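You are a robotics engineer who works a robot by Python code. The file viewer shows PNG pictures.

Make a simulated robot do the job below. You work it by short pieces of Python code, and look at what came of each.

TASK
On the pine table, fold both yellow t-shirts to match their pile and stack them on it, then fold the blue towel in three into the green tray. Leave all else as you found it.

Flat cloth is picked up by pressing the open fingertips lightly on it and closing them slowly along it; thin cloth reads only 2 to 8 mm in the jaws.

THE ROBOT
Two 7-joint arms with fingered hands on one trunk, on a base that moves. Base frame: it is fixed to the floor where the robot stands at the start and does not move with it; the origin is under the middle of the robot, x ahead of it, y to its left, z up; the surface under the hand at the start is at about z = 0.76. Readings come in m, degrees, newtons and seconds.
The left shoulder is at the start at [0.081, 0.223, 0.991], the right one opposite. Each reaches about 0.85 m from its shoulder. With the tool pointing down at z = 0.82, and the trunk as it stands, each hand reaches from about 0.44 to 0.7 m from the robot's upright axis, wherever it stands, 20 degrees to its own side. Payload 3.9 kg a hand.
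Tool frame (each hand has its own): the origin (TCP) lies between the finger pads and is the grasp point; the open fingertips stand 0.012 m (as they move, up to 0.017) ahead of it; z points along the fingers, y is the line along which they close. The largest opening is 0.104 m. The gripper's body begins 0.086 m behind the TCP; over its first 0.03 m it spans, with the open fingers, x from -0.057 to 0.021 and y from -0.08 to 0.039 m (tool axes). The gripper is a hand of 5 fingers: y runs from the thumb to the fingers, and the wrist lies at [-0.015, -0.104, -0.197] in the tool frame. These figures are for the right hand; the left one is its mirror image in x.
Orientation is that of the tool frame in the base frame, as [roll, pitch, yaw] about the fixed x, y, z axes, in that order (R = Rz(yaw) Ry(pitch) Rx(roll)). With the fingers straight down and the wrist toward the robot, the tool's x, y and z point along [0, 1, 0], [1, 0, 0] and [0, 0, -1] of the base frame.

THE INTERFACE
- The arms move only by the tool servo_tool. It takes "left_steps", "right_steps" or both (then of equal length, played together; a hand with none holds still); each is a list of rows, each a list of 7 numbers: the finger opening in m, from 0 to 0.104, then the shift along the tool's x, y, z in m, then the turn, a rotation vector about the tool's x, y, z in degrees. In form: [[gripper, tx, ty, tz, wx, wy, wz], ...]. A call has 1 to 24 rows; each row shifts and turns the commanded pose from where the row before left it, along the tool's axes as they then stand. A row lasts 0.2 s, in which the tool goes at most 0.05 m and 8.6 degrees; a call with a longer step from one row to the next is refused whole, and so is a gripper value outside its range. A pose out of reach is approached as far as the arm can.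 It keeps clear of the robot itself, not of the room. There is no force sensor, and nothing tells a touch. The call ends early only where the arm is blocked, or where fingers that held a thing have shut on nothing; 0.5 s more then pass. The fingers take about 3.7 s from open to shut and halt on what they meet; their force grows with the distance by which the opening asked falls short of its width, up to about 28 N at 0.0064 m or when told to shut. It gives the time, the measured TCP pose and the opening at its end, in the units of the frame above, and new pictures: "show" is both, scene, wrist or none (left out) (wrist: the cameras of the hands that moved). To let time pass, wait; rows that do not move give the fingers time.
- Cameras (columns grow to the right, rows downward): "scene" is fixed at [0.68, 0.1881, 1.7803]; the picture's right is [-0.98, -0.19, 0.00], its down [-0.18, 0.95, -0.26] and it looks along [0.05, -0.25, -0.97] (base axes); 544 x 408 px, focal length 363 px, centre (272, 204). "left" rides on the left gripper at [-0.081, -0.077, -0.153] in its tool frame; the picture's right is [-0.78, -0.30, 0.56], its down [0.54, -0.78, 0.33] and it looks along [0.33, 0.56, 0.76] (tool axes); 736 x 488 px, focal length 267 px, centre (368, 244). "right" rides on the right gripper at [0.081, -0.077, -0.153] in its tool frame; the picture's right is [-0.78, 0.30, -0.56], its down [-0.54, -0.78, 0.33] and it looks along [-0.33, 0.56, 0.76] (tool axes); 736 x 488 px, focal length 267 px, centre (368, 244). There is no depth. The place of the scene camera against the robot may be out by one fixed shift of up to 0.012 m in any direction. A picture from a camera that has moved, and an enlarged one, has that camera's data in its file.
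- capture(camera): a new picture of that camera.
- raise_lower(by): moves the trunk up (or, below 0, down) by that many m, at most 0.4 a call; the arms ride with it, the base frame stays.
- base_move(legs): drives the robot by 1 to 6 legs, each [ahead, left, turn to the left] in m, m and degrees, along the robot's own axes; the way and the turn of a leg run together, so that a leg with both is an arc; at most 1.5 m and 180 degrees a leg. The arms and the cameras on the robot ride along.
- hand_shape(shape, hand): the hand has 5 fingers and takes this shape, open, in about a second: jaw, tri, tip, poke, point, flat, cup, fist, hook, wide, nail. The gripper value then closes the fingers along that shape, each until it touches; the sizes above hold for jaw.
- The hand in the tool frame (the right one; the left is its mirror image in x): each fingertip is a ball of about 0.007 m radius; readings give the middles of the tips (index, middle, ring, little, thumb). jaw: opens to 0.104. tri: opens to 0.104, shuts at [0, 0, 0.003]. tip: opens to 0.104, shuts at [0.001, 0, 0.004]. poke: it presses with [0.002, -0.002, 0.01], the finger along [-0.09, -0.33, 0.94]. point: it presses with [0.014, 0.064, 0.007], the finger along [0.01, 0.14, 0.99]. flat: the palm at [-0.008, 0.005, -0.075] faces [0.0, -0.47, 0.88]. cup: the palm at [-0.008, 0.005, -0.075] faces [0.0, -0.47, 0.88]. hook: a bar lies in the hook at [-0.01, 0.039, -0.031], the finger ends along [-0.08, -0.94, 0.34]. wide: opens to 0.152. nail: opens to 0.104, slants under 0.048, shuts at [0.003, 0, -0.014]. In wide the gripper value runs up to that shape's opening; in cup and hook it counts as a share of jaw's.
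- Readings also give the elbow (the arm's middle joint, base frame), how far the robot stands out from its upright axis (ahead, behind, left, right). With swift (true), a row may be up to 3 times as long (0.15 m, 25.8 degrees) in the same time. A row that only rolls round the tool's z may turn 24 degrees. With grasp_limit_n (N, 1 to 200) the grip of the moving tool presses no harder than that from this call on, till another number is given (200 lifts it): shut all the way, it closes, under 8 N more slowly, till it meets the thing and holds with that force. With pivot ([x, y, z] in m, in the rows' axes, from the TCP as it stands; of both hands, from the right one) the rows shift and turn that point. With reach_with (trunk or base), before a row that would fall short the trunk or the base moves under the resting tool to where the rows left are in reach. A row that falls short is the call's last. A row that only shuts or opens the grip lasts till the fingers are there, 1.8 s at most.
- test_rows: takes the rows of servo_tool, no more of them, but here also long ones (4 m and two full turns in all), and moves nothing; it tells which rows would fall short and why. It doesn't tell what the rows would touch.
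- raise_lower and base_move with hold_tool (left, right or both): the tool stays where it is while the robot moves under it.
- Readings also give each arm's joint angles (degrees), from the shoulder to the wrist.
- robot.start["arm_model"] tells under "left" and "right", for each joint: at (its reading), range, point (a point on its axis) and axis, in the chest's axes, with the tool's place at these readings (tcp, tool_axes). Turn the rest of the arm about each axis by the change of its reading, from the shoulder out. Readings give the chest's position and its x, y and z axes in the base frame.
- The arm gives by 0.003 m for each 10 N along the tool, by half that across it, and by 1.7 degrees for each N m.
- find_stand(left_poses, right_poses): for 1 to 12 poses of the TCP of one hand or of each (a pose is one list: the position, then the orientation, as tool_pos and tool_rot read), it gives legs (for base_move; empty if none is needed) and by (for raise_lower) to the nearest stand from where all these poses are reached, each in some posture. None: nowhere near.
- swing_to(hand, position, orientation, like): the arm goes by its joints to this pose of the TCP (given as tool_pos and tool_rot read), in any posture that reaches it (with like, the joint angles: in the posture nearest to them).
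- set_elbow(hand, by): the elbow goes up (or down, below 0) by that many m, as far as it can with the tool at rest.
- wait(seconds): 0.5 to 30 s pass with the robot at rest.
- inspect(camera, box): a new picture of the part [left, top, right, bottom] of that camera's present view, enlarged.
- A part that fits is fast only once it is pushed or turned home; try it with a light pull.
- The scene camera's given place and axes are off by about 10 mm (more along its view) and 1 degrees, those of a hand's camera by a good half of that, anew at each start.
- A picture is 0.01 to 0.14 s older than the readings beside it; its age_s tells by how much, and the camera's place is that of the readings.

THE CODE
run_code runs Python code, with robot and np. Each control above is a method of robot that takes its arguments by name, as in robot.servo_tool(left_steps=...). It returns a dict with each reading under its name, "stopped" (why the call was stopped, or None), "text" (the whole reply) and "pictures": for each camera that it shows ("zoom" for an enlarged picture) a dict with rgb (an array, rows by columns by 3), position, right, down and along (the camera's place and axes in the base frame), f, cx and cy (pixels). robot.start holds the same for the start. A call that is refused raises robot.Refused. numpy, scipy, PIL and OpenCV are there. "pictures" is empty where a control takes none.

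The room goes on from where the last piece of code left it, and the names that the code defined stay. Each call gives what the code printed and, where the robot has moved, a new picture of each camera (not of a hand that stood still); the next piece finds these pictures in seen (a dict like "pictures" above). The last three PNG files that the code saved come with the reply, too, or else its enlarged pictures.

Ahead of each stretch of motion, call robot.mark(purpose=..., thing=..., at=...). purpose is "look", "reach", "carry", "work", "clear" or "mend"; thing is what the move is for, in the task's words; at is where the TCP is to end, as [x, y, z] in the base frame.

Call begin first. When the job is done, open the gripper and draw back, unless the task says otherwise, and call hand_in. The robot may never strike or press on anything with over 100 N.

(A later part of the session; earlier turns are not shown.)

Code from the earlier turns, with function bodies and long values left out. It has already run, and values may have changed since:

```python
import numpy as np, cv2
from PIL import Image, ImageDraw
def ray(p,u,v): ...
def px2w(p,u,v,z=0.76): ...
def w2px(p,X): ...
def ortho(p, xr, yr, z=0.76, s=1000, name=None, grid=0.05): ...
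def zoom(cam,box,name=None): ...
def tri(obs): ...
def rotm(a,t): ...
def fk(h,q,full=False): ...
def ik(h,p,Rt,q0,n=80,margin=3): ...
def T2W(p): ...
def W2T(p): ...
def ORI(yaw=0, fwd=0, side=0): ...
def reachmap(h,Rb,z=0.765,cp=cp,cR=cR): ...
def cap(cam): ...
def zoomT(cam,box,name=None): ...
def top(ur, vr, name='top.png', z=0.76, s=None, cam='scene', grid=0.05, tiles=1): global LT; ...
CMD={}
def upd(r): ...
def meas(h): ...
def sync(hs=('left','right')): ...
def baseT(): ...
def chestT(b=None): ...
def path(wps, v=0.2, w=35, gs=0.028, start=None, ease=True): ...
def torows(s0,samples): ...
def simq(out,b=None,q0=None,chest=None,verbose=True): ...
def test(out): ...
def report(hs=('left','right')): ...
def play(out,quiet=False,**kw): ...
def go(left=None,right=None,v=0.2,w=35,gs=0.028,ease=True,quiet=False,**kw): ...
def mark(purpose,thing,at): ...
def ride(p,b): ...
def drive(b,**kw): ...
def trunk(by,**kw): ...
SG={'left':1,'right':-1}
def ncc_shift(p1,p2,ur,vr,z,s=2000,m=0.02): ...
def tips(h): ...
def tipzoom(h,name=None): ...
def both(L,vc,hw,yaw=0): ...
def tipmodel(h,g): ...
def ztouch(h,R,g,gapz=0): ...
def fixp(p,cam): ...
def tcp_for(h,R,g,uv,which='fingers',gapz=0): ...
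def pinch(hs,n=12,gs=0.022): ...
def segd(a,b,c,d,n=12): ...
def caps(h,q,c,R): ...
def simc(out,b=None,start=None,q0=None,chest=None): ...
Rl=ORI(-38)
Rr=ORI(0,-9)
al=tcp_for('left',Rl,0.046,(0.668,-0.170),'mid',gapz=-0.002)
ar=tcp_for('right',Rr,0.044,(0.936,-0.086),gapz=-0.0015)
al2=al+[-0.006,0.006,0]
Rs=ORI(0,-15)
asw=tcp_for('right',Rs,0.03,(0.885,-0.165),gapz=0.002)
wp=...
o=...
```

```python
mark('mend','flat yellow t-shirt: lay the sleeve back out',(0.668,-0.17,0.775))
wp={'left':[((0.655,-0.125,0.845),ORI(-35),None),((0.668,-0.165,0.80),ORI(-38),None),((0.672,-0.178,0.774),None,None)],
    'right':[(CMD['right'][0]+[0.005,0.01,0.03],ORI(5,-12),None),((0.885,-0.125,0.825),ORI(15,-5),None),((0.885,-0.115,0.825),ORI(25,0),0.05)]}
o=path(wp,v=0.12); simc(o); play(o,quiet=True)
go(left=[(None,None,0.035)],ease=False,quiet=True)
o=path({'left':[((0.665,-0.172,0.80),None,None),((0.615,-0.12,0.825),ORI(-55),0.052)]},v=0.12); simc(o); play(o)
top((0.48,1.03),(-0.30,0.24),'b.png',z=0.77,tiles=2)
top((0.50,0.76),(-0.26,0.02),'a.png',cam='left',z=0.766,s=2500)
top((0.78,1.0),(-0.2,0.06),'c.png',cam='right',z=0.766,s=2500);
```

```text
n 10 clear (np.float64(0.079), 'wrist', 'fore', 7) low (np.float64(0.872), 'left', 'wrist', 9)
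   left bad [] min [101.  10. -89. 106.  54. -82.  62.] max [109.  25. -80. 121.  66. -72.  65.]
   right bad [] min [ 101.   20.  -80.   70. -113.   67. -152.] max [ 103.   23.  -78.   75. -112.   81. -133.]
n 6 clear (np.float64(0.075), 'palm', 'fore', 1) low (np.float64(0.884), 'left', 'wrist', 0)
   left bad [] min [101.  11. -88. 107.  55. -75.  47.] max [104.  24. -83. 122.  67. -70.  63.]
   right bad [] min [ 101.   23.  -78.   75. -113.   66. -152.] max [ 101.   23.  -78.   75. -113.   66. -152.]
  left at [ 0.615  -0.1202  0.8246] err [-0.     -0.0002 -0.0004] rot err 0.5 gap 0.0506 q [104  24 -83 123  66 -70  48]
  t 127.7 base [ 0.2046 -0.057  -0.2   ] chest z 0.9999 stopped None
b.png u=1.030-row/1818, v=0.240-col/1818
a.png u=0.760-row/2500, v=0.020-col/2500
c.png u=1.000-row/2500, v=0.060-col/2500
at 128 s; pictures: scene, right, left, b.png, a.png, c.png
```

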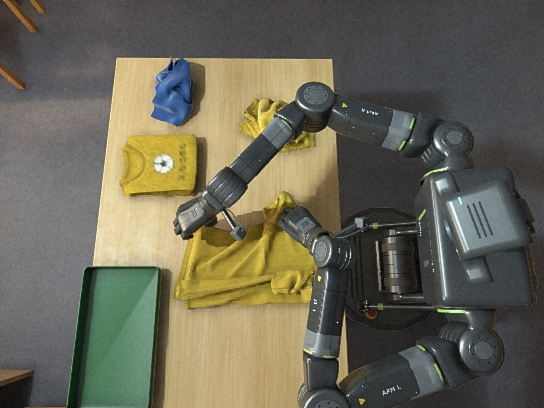

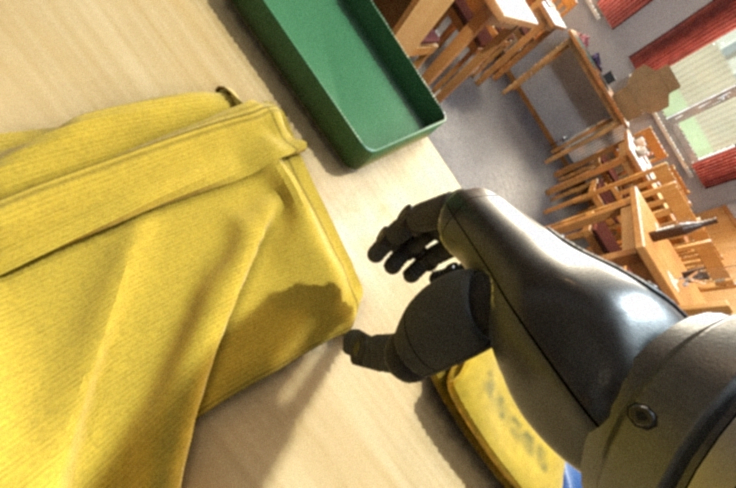

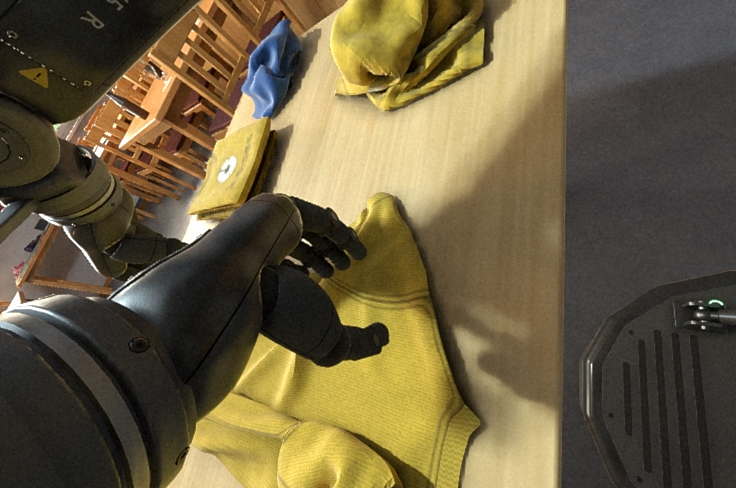

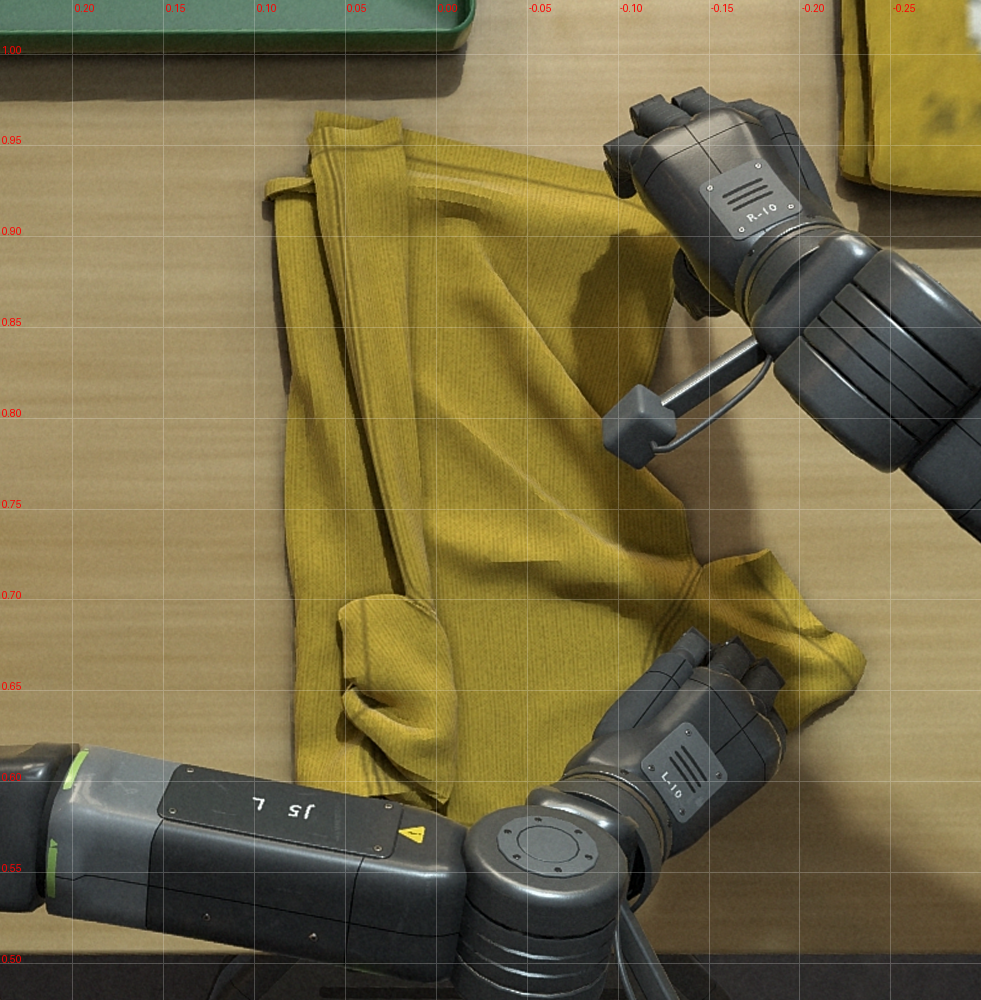

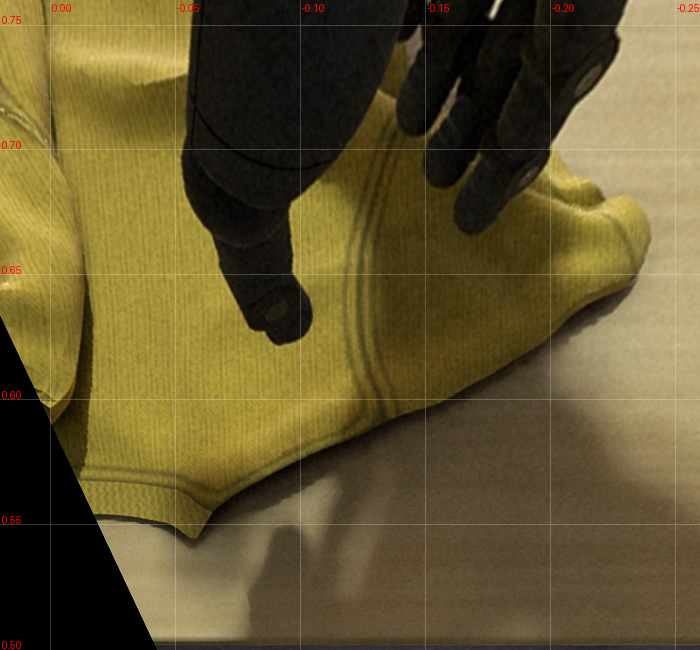

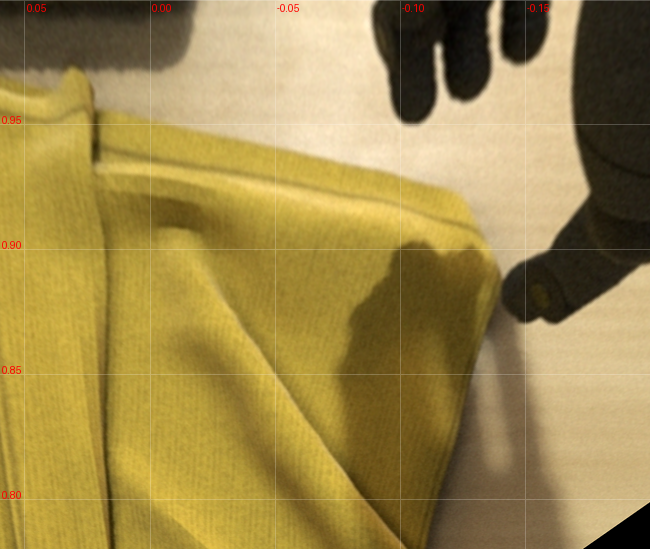

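```python
Rl=ORI(-60); Rr=ORI(42)
al=tcp_for('left',Rl,0.052,(0.612,-0.125),'mid',gapz=-0.002); ar=tcp_for('right',Rr,0.052,(0.884,-0.096),'mid',gapz=-0.002)
o1=path({'left':[(al+[0,0,0.02],Rl,0.052),(al,Rl,None)],'right':[(ar+[0,0,0.02],Rr,0.052),(ar,Rr,None)]},v=[0.1,0.05]); q=simc(o1); test(o1)
st={h:(o1[h][-1][0],o1[h][-1][1],0) for h in SG}
WL=[((0.605,-0.11,0.83),ORI(-55),None),((0.60,-0.01,0.98),ORI(-45,5),None),((0.63,0.075,1.11),ORI(-30,18),None),((0.665,0.105,1.20),ORI(-20,30),None)]
WR=[((0.895,-0.10,0.83),ORI(38),None),((0.875,-0.15,0.98),ORI(20,5),None),((0.77,-0.205,1.11),ORI(0,18),None),((0.665,-0.215,1.20),ORI(-5,30),None)]
o2=path({'left':WL,'right':WR},v=[0.1,0.18,0.18,0.15],start=st); simc(o2,start=st,q0=q)
print([round(float(np.linalg.norm(a[0]-b[0])),3) for a,b in zip(o2['left'],o2['right'])])
```

```text
n 6 clear (np.float64(0.095), 'palm', 'cam', 3) low (np.float64(0.868), 'right', 'wrist', 5)
   left bad [] min [ 98.  23. -88. 121.  61. -69.  42.] max [103.  24. -84. 122.  66. -64.  47.]
   right bad [(2, 0.004), (3, 0.008), (4, 0.008), (5, 0.008)] min [  99.   21. -102.   70. -112.   44. -169.] max [ 110.   22.  -77.   74.  -90.   65. -156.]
right hand would fall short: row 4 (row 4: joint 7 at its end (1 is at the shoulder); short by 0.004 m and 1.0 degrees; another posture of the arm reaches the last pose; with reach_with the robot looks for a place from which the rows are in reach)
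left fingertips at the last pose, as now bent (base frame): [[0.641, -0.038, 0.767], [0.655, -0.028, 0.767], [0.667, -0.017, 0.77], [0.68, -0.01, 0.783], [0.603, 0.016, 0.768]]
right fingertips at the last pose, as now bent (base frame): [[0.901, 0.099, 0.767], [0.915, 0.088, 0.767], [0.927, 0.079, 0.771], [0.941, 0.071, 0.783], [0.867, 0.044, 0.768]]
n 19 clear (np.float64(0.1), 'palm', 'cam', 0) low (np.float64(0.876), 'right', 'wrist', 0)
   left bad [] min [ 99.  24. -87. 111.  61. -94.  41.] max [140.  49. -59. 130.  93. -65.  50.]
   right bad [(0, 0.007), (1, 0.006), (2, 0.005)] min [ 109.   20. -101.   67. -101.   46. -169.] max [ 163.   44.  -89.  112.  -89.   91. -107.]
[0.278, 0.285, 0.289, 0.29, 0.291, 0.292, 0.296, 0.303, 0.31, 0.312, 0.312, 0.312, 0.313, 0.313, 0.313, 0.315, 0.317, 0.319, 0.32]
at 128 s; pictures: scene
```

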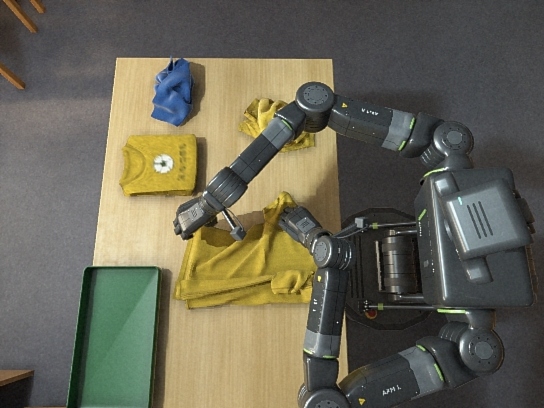

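```python
Rr=ORI(31)
ar=tcp_for('right',Rr,0.052,(0.886,-0.103),'mid',gapz=-0.002)
mark('mend','flat yellow t-shirt: pinch its shoulder and hem corner',al)
o1=path({'left':[(al+[0,0,0.02],Rl,0.052),(al,Rl,None)],'right':[(ar+[0,0,0.02],Rr,0.052),(ar,Rr,None)]},v=[0.1,0.05]); simc(o1); r=test(o1)
if 'every row' in r['text']:
    play(o1); pinch(SG); tipzoom('left');tipzoom('right')
```

```text
n 5 clear (np.float64(0.107), 'palm', 'cam', 2) low (np.float64(0.869), 'left', 'wrist', 4)
   left bad [] min [ 98.  23. -88. 121.  61. -68.  42.] max [103.  24. -84. 122.  65. -64.  46.]
   right bad [] min [  96.   21.  -79.   72. -113.   60. -159.] max [ 100.   22.  -78.   74. -112.   65. -154.]
every row is in reach
left fingertips at the last pose, as now bent (base frame): [[0.642, -0.038, 0.767], [0.655, -0.027, 0.767], [0.667, -0.017, 0.77], [0.68, -0.009, 0.783], [0.603, 0.016, 0.768]]
right fingertips at the last pose, as now bent (base frame): [[0.91, 0.089, 0.767], [0.921, 0.076, 0.767], [0.932, 0.064, 0.771], [0.944, 0.054, 0.783], [0.866, 0.042, 0.768]]
  left at [ 0.6124 -0.1261  0.7733] err [ 0.0004 -0.0011  0.0025] rot err 0.4 gap 0.0515 q [ 99  24 -88 121  60 -64  43]
  right at [ 0.8863 -0.1022  0.7725] err [0.0003 0.0008 0.0017] rot err 0.2 gap 0.0509 q [  96   21  -79   72 -112   60 -159]
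  t 129.2 base [ 0.2046 -0.057  -0.2   ] chest z 1.0 stopped None
  left at [ 0.6126 -0.1263  0.7724] err [ 0.0006 -0.0013  0.0016] rot err 0.4 gap 0.0126 q [ 99  24 -88 121  60 -64  43]
  right at [ 0.8864 -0.1025  0.7715] err [0.0004 0.0005 0.0007] rot err 0.2 gap 0.0134 q [  96   21  -79   72 -113   60 -159]
  t 132.3 base [ 0.2046 -0.057  -0.2   ] chest z 0.9997 stopped None
[[-0.0063, 0.0102, 0.0028], [0.0113, 0.0108, 0.0031], [-0.0011, -0.0061, 0.0004]]
[[0.0064, 0.0124, 0.0031], [-0.0112, 0.012, 0.004], [0.0008, -0.0051, 0.0004]]
at 132 s; pictures: scene, right, left, left_z.png, right_z.png
```

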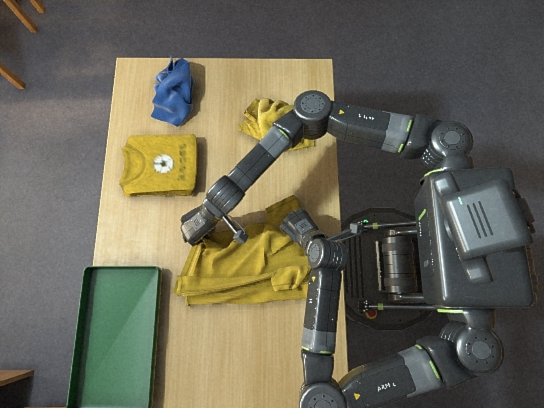

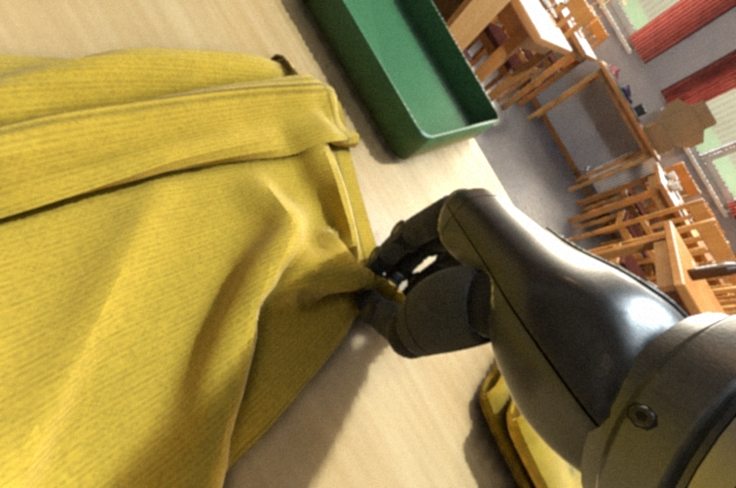

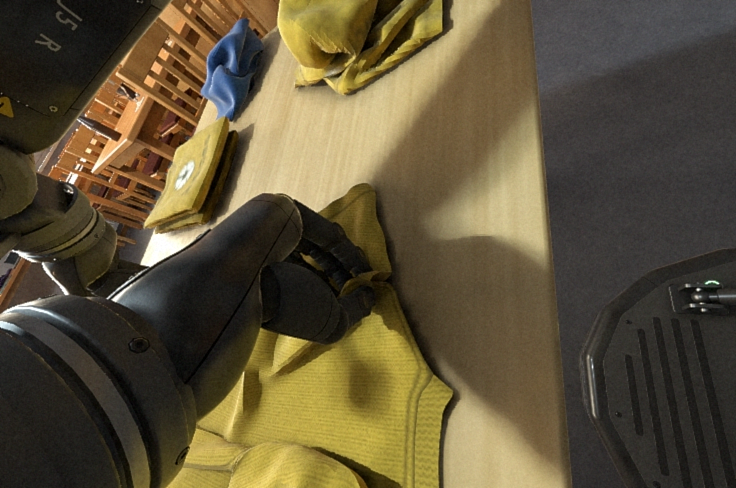

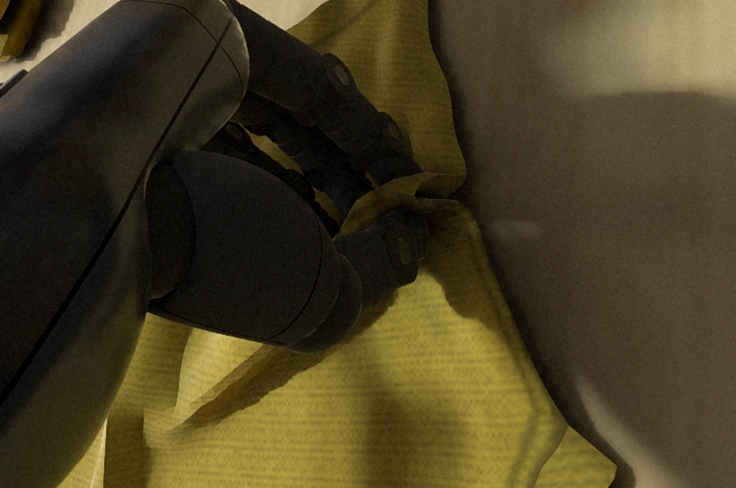

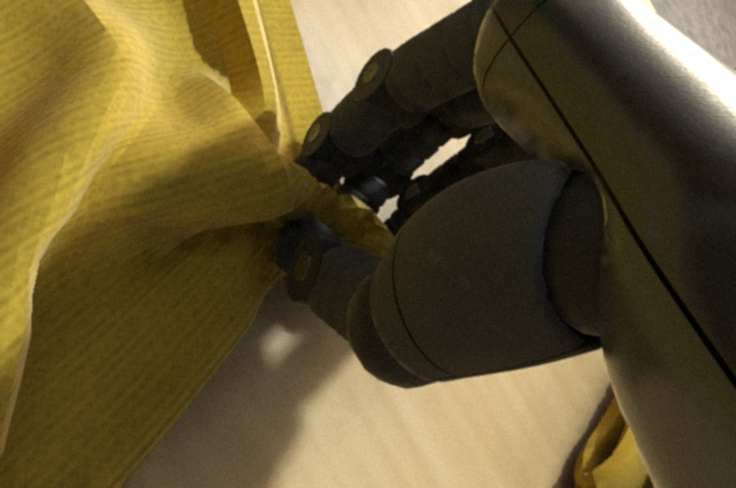

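```python
mark('mend','flat yellow t-shirt: hang it by its side',(0.665,0.10,1.20))
WL=[((0.605,-0.11,0.83),ORI(-58),None),((0.60,-0.01,0.98),ORI(-55,5),None),((0.63,0.07,1.11),ORI(-45,18),None),((0.665,0.098,1.20),ORI(-40,28),None)]
WR=[((0.895,-0.105,0.83),ORI(28),None),((0.87,-0.15,0.98),ORI(15,5),None),((0.765,-0.205,1.11),ORI(0,18),None),((0.665,-0.212,1.20),ORI(-10,28),None)]
o2=path({'left':WL,'right':WR},v=[0.1,0.18,0.18,0.15]); simc(o2); r=test(o2)
if 'every row' in r['text']: play(o2)
zoom('scene',[220,120,420,340],'a.png');
```

```text
n 19 clear (np.float64(0.112), 'palm', 'cam', 0) low (np.float64(0.877), 'right', 'wrist', 0)
   left bad [] min [ 99.  24. -88. 105.  62. -89.  19.] max [138.  50. -58. 128.  98. -64.  44.]
   right bad [] min [  97.   20.  -79.   70. -113.   60. -159.] max [ 143.   38.  -63.  110. -109.  112. -107.]
every row is in reach
left fingertips at the last pose, as now bent (base frame): [[0.642, 0.209, 1.199], [0.649, 0.223, 1.205], [0.653, 0.239, 1.21], [0.655, 0.249, 1.227], [0.63, 0.221, 1.197]]
right fingertips at the last pose, as now bent (base frame): [[0.704, -0.079, 1.204], [0.705, -0.095, 1.202], [0.701, -0.112, 1.202], [0.698, -0.129, 1.213], [0.688, -0.084, 1.198]]
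  left at [0.6652 0.0975 1.1997] err [ 0.0002 -0.0005 -0.0003] rot err 0.2 gap 0.0058 q [138  47 -57 105  91 -90  19]
  right at [ 0.6655 -0.2103  1.2002] err [0.0005 0.0017 0.0002] rot err 0.3 gap 0.0088 q [ 148   38  -69  110 -106  108 -106]
  t 136.8 base [ 0.2046 -0.057  -0.2   ] chest z 0.9996 stopped None
at 137 s; pictures: scene, right, left, a.png
```

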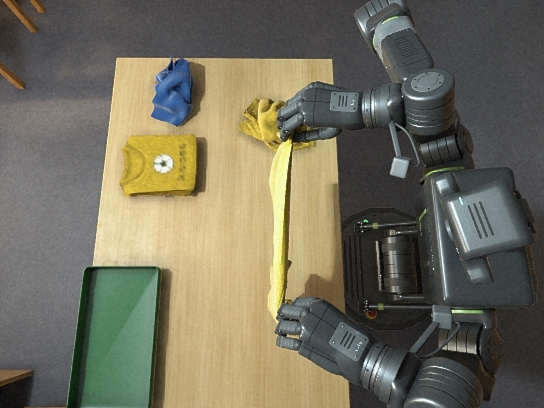

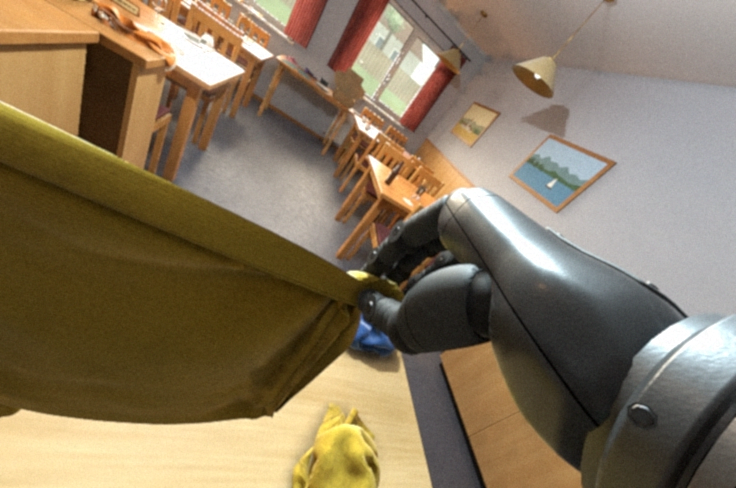

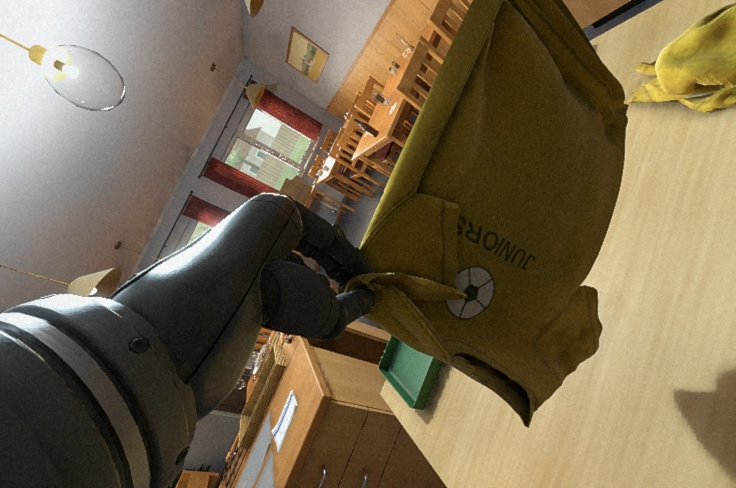

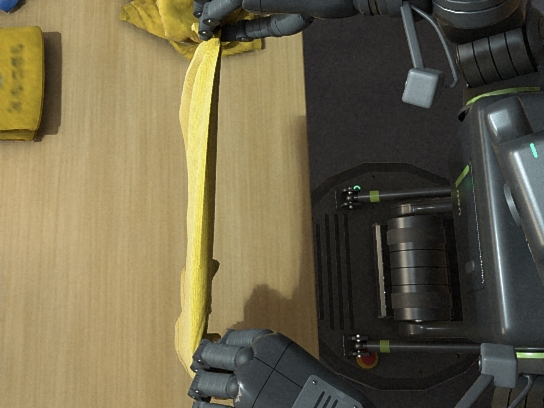

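```python
def bright(p,name,g=0.55):
    im=(255*(p['rgb']/255.)**g).astype(np.uint8); Image.fromarray(im).save(name)
def vortho(cam,u,vr,zr,name,s=1800,g=0.6,box=None):
    p=zoomT(cam,box) if box else cap(cam)
    H=int((zr[1]-zr[0])*s); W=int((vr[1]-vr[0])*s)
    zs=zr[1]-(np.arange(H)+.5)/s; ys=vr[1]-(np.arange(W)+.5)/s
    X=np.stack(np.broadcast_arrays(np.full((1,1),u),ys[None,:],zs[:,None]),-1)
    uv=w2px(p,X).astype(np.float32); uv[(X-p['position'])@p['along']<=0]=-10
    im=cv2.remap(np.ascontiguousarray(p['rgb']),uv[...,0]-.5,uv[...,1]-.5,cv2.INTER_CUBIC); im=(255*(im/255.)**g).astype(np.uint8)
    I=Image.fromarray(im).convert('RGBA'); O=Image.new('RGBA',I.size,(0,0,0,0)); d=ImageDraw.Draw(O); grid=0.05
    for x in np.arange(np.ceil(zr[0]/grid-1e-6),zr[1]/grid+1e-6)*grid:
        r=(zr[1]-x)*s; d.line([(0,r),(W,r)],fill=(255,255,255,55)); d.text((2,r-11),'%.2f'%x,fill=(255,0,0,255))
    for y in np.arange(np.ceil(vr[0]/grid-1e-6),vr[1]/grid+1e-6)*grid:
        c=(vr[1]-y)*s; d.line([(c,0),(c,H)],fill=(255,255,255,55)); d.text((c+2,2),'%.2f'%y,fill=(255,0,0,255))
    Image.alpha_composite(I,O).convert('RGB').save(name)
vortho('left',0.668,(-0.32,0.22),(0.78,1.25),'a.png',box=[330,0,660,440])
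bright(zoom('right',[150,240,400,430]),'b.png'); bright(zoom('left',[470,250,640,440]),'c.png')
```

```text
at 139 s; pictures: a.png, b.png, c.png
```

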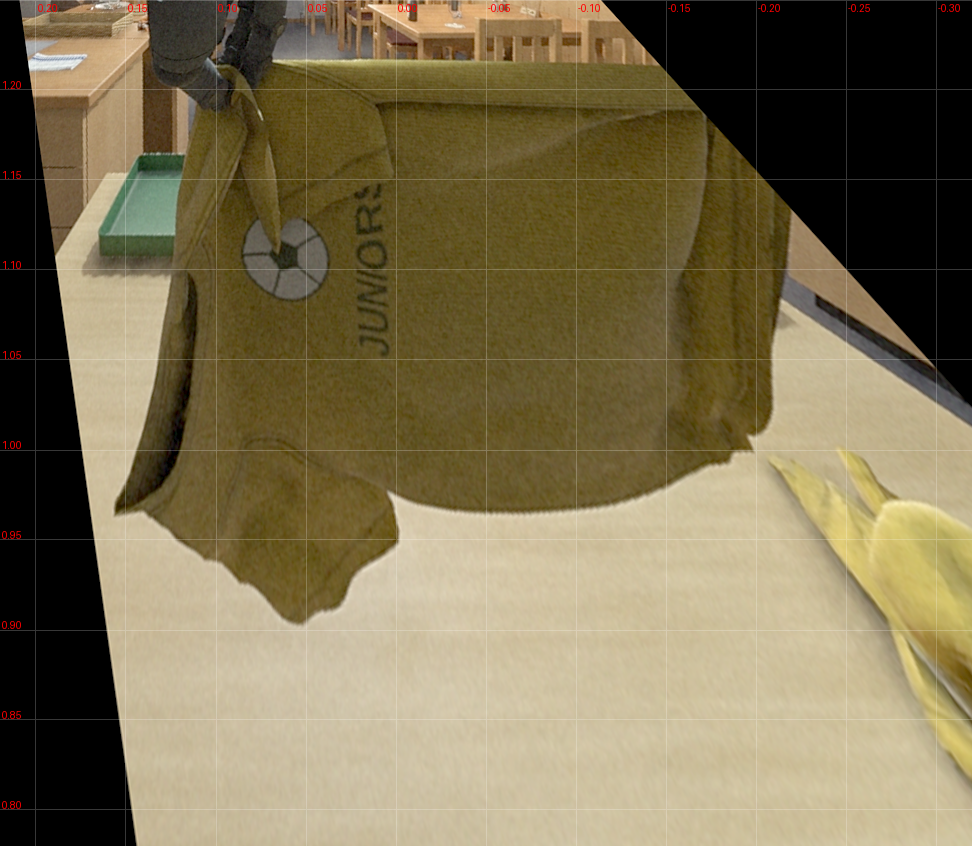

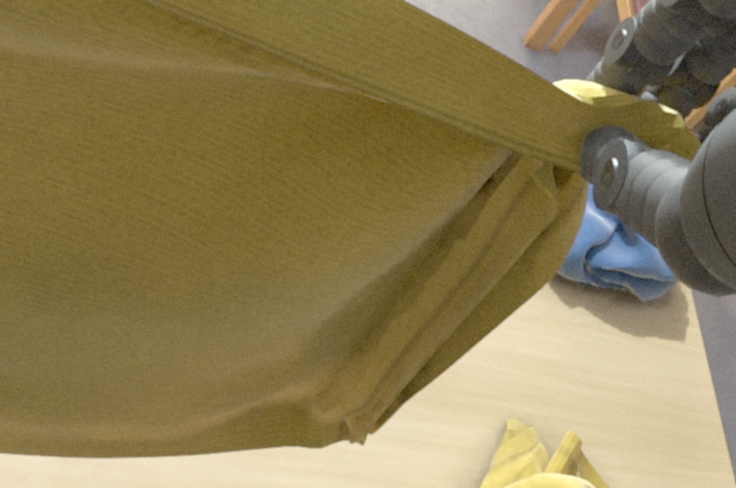

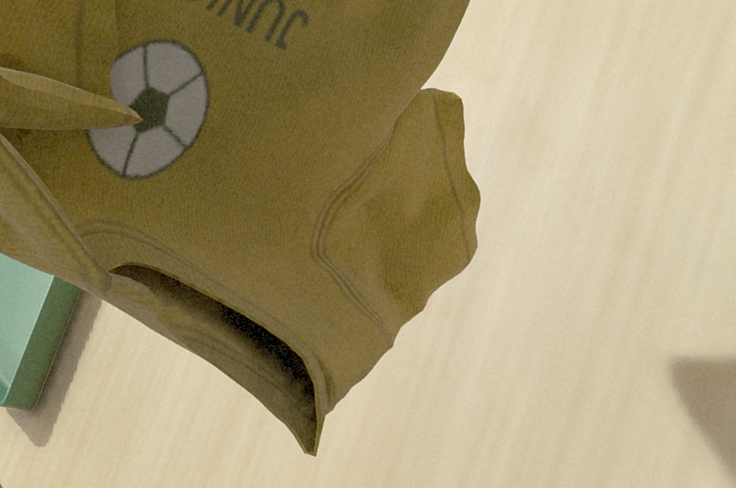

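```python
mark('mend','flat yellow t-shirt: lay it print up',(0.79,0.155,0.78))
drive((0.0,0.0,0))
print(CMD['left'][0],CMD['right'][0])
L=[(0.455,1.09,20),(0.47,0.99,10),(0.55,0.915,5),(0.67,0.84,8),(0.76,0.80,14),(0.795,0.783,18)]
yl=[-40,-40,-35,-30,-22,-18]
wp={'left':[((u,0.156,z),ORI(y,p),None) for (u,z,p),y in zip(L,yl)],'right':[((u,-0.156,z),ORI(y,p),None) for (u,z,p),y in zip(L,[0,5,5,0,0,0])]}
o=path(wp,v=0.15); simc(o); r=test(o)
if 'every row' in r['text']: play(o)
top((0.44,0.95),(-0.32,0.32),'b.png',z=0.765,tiles=2);
```

```text
base [-0.0048 -0.006   0.3   ] None
[0.4582 0.156  1.1991] [ 0.4603 -0.1519  1.1998]
n 21 clear (np.float64(0.135), 'cam', 'cam', 20) low (np.float64(0.852), 'right', 'wrist', 20)
   left bad [] min [ 94.  25. -78.  58.  55. -89.  17.] max [136.  57. -58. 122.  91. -40.  26.]
   right bad [] min [  99.   24.  -89.   61. -137.   47. -123.] max [ 146.   50.  -69.  128. -103.  107. -106.]
every row is in reach
left fingertips at the last pose, as now bent (base frame): [[0.762, 0.294, 0.783], [0.764, 0.31, 0.784], [0.76, 0.328, 0.787], [0.759, 0.341, 0.801], [0.747, 0.301, 0.781]]
right fingertips at the last pose, as now bent (base frame): [[0.821, 0.002, 0.784], [0.823, -0.015, 0.785], [0.821, -0.032, 0.786], [0.822, -0.048, 0.798], [0.806, -0.006, 0.781]]
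  left at [0.7948 0.1538 0.7848] err [-0.0002 -0.0022  0.0018] rot err 0.2 gap 0.005 q [ 94  26 -78  60  54 -41  23]
  right at [ 0.7947 -0.1545  0.7846] err [-0.0003  0.0015  0.0016] rot err 0.1 gap 0.0086 q [ 101   24  -92   63 -137   47 -121]
  t 146.4 base [-0.0047 -0.006   0.3   ] chest z 0.9992 stopped None
b.png u=0.950-row/1719, v=0.320-col/1719
at 147 s; pictures: scene, right, left, b.png
```

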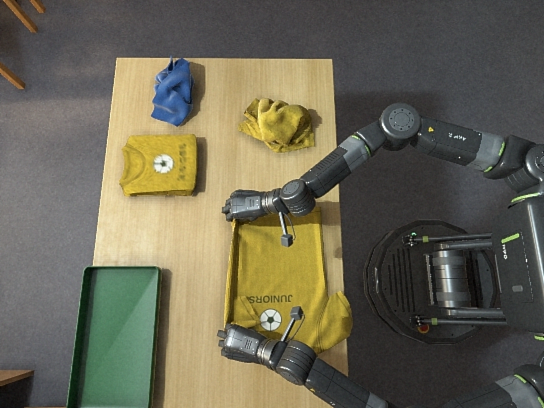

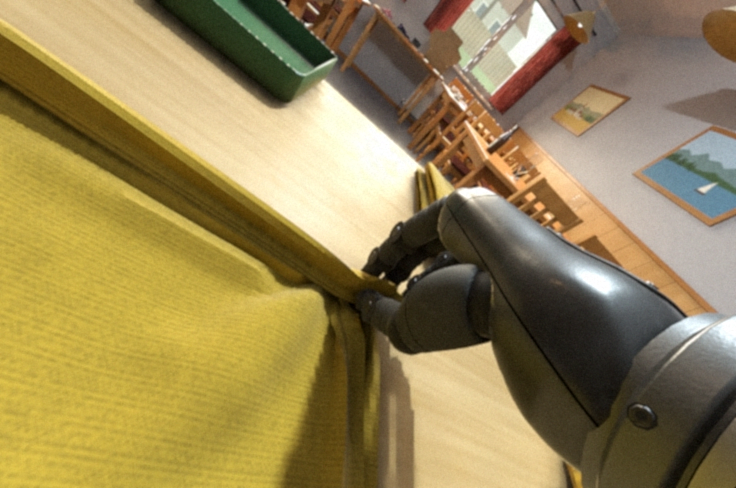

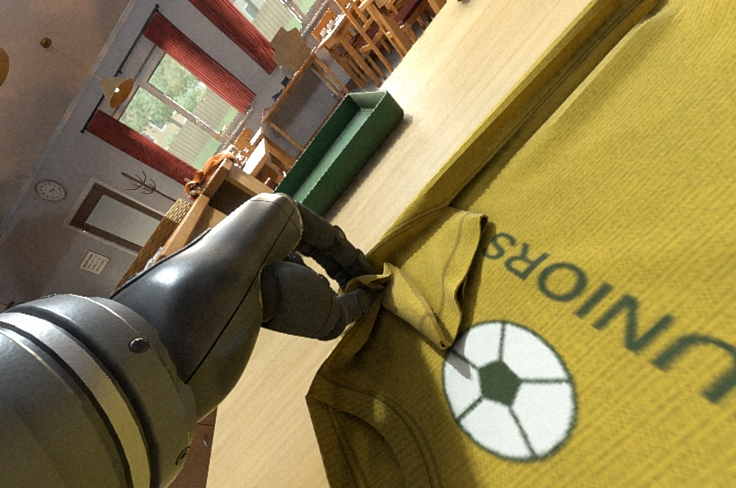

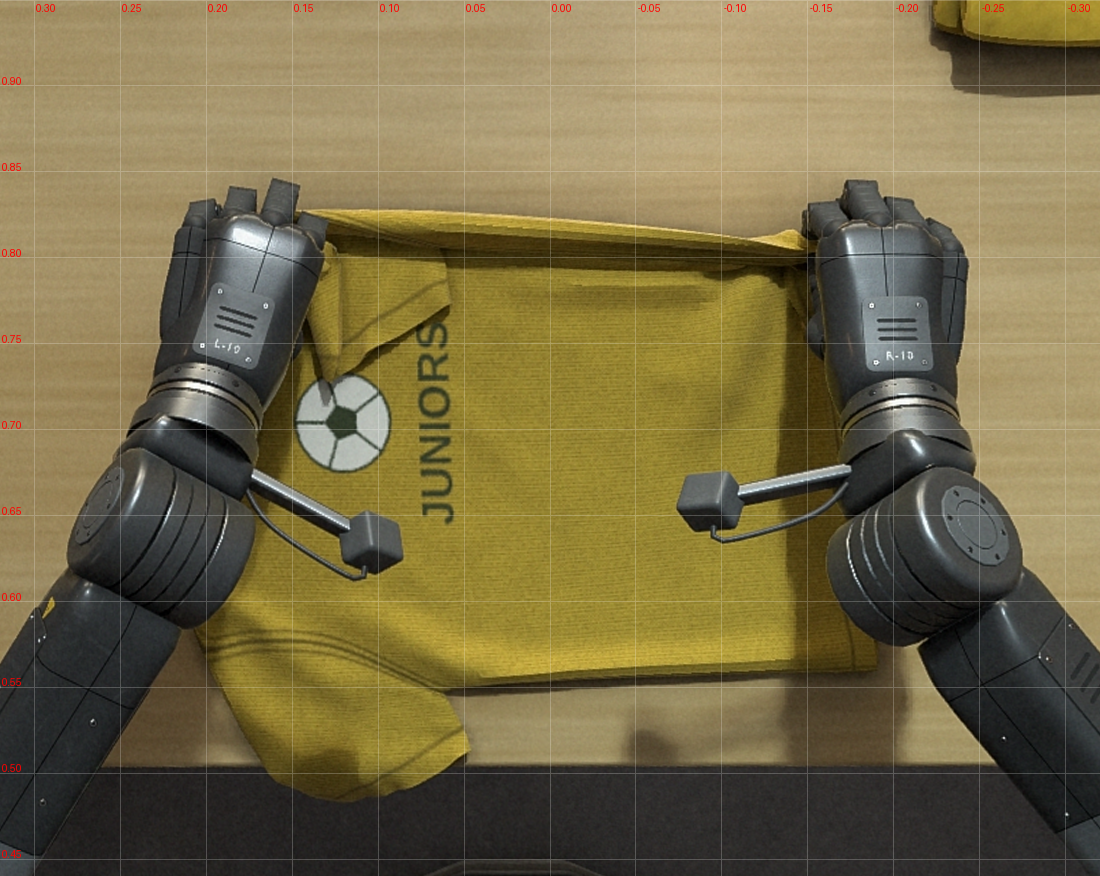

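```python
mark('reach','flat yellow t-shirt: ends of its near fold line',(0.62,0.27,0.84))
go(left=[(None,None,0.035)],right=[(None,None,0.035)],ease=False,quiet=True)
wp={'left':[((0.79,0.17,0.82),ORI(-15,12),None),((0.70,0.25,0.85),ORI(-5,3),None),((0.62,0.28,0.84),ORI(0),0.048)],
'right':[((0.79,-0.17,0.82),ORI(0,12),None),((0.70,-0.22,0.85),ORI(0,3),None),((0.62,-0.24,0.84),ORI(0),0.048)]}
o=path(wp); play(o)
top((0.44,0.90),(-0.30,0.32),'b.png',z=0.765,tiles=2)
top((0.48,0.85),(0.0,0.30),'a.png',cam='left',z=0.766,s=2300)
top((0.48,0.85),(-0.27,0.03),'c.png',cam='right',z=0.766,s=2300);
```

```text
left at [0.6202 0.28   0.8399] err [ 0.0002  0.     -0.0001] rot err 0.1 gap 0.0466 q [101  55 -76  98  64 -73  43]
  right at [ 0.6203 -0.2405  0.8404] err [ 0.0003 -0.0005  0.0004] rot err 0.4 gap 0.0466 q [ 110   51  -89  100 -115   71 -127]
  t 152.8 base [-0.0047 -0.006   0.3   ] chest z 0.9999 stopped None
b.png u=0.900-row/1774, v=0.320-col/1774
a.png u=0.850-row/2300, v=0.300-col/2300
c.png u=0.850-row/2300, v=0.030-col/2300
at 153 s; pictures: scene, right, left, b.png, a.png, c.png
```

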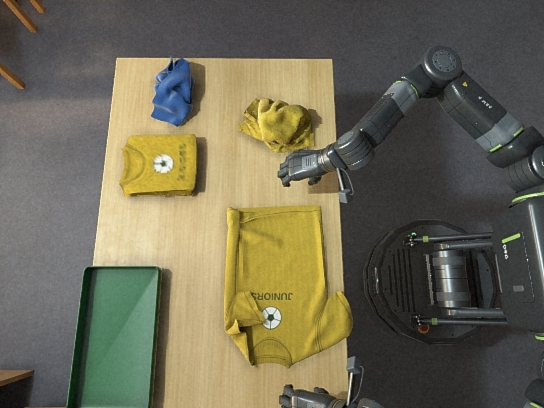

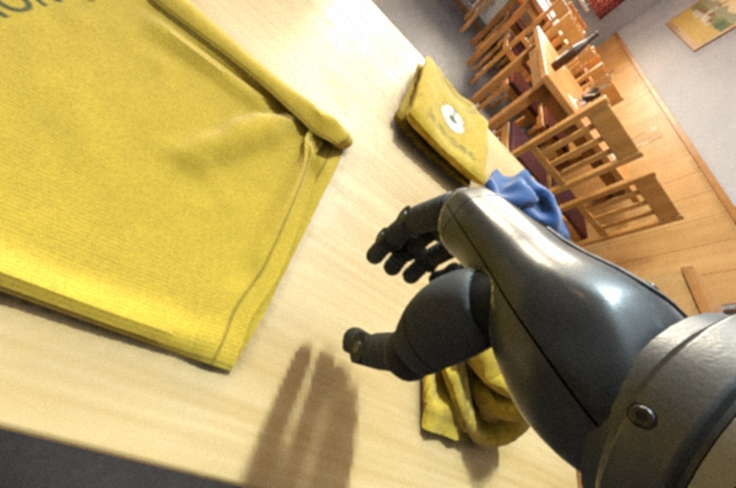

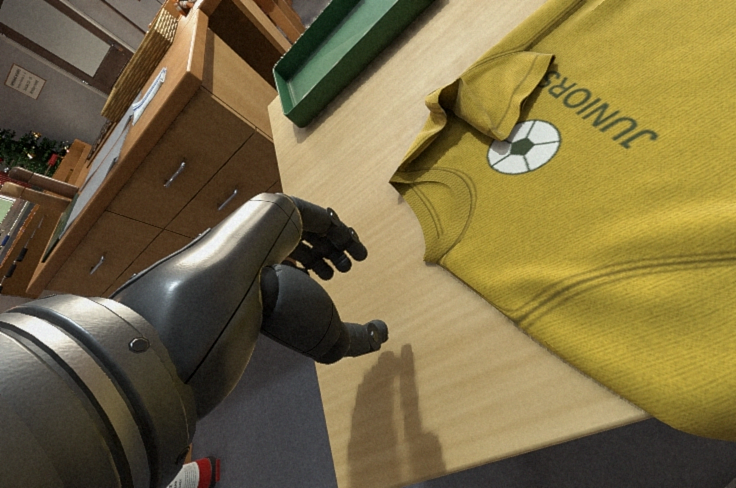

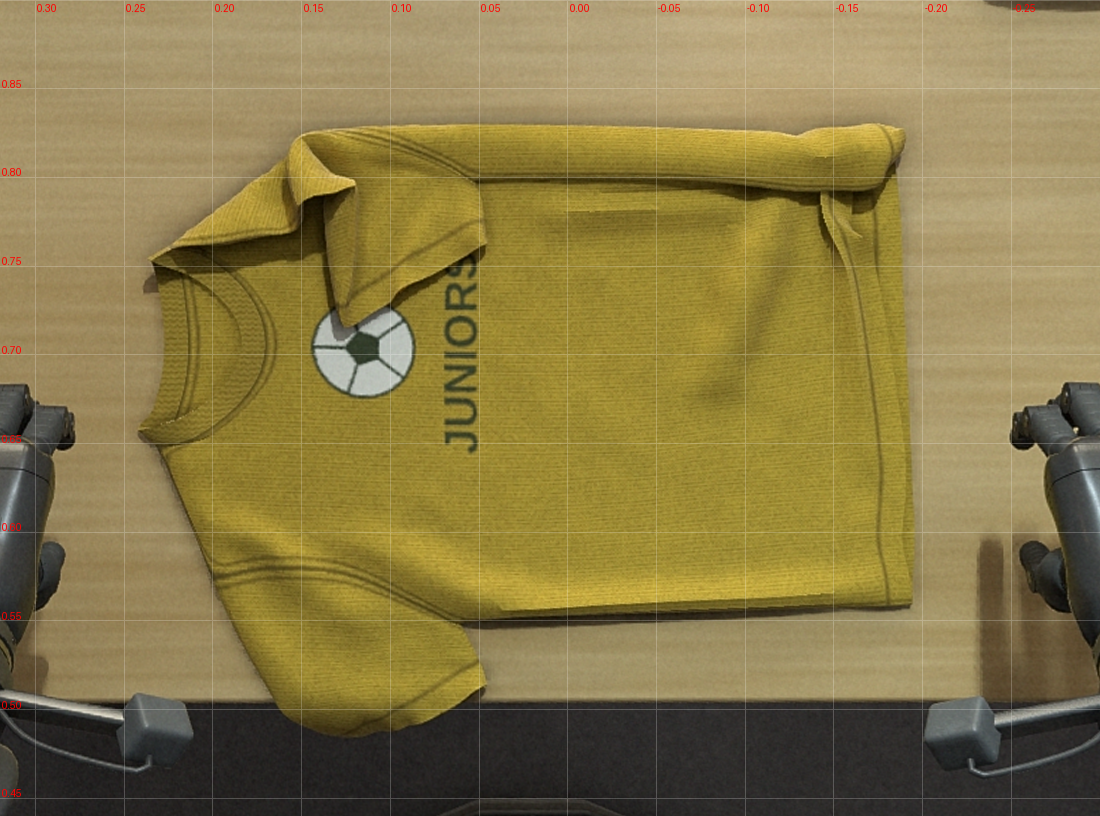

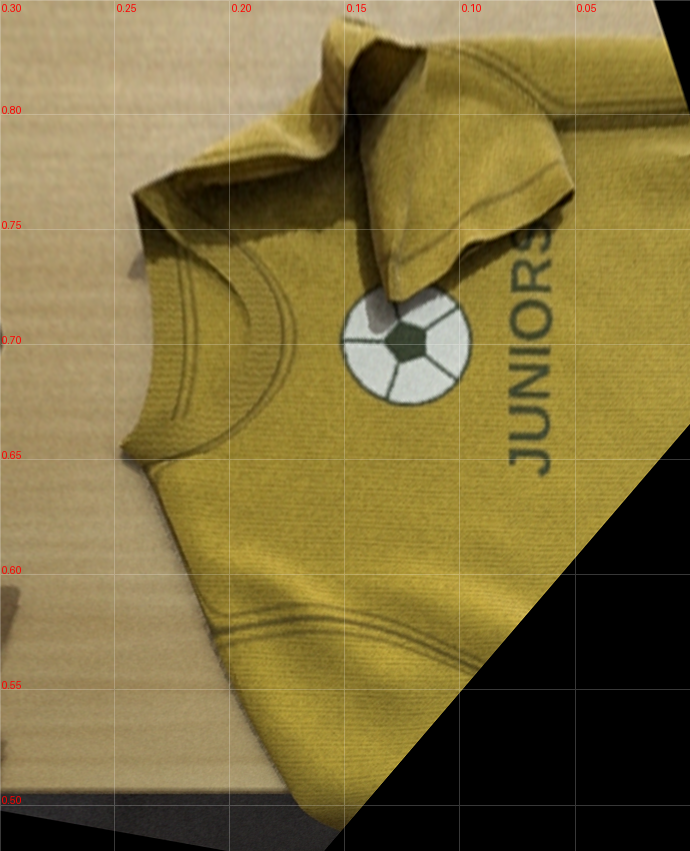

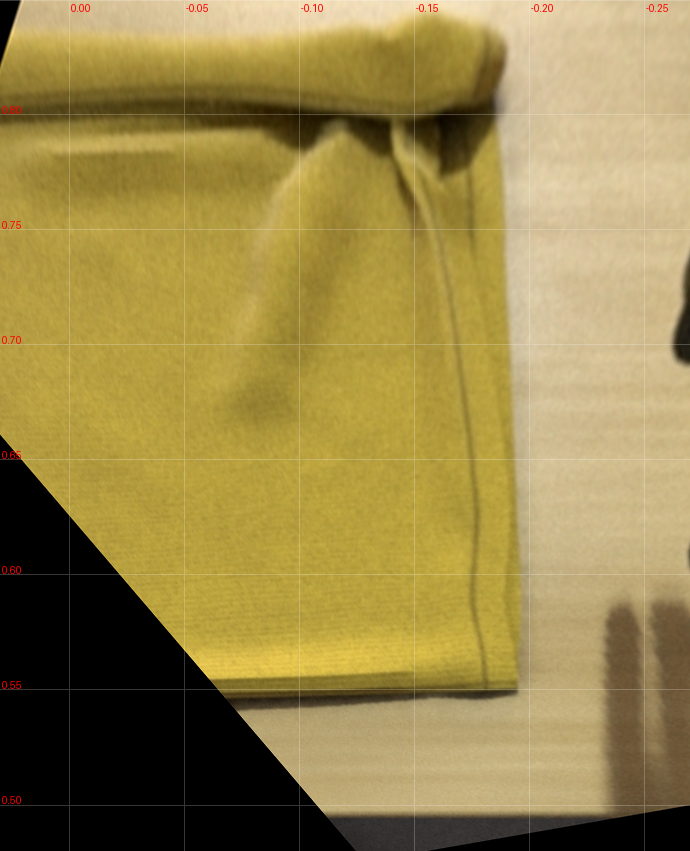

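```python
R=ORI(0)
al=tcp_for('left',R,0.05,(0.614,0.192),'mid',gapz=-0.002); ar=tcp_for('right',R,0.05,(0.622,-0.166),'mid',gapz=-0.002)
mark('reach','flat yellow t-shirt: ends of its near fold line',al)
o1=path({'left':[(al+[0,0.005,0.025],R,0.05),(al,R,None)],'right':[(ar+[0,-0.005,0.025],R,0.05),(ar,R,None)]},v=[0.15,0.05]); play(o1)
tipzoom('left','a.png')
pinch(SG); tipzoom('left');tipzoom('right');
```

```text
left at [0.6136 0.1913 0.7737] err [-0.0004 -0.0007  0.0029] rot err 0.2 gap 0.0493 q [ 95  46 -80 101  53 -73  58]
  right at [ 0.6222 -0.1667  0.7733] err [ 0.0002 -0.0007  0.0025] rot err 0.4 gap 0.0494 q [ 104   41  -93   99 -124   69 -114]
  t 154.8 base [-0.0047 -0.006   0.3   ] chest z 1.0005 stopped None
  left at [0.6138 0.1913 0.7728] err [-0.0002 -0.0007  0.002 ] rot err 0.2 gap 0.0142 q [ 95  46 -80 101  53 -73  58]
  right at [ 0.6223 -0.1667  0.7726] err [ 0.0003 -0.0007  0.0018] rot err 0.4 gap 0.0109 q [ 104   41  -93   99 -125   69 -114]
  t 158.1 base [-0.0047 -0.006   0.3   ] chest z 1.0004 stopped None
[[-0.0067, 0.012, 0.0032], [0.0109, 0.0121, 0.0033], [-0.0007, -0.0056, 0.0005]]
[[0.0061, 0.0114, 0.0039], [-0.0112, 0.0117, 0.0027], [0.0009, -0.004, 0.0002]]
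at 158 s; pictures: scene, right, left, a.png, left_z.png, right_z.png
```

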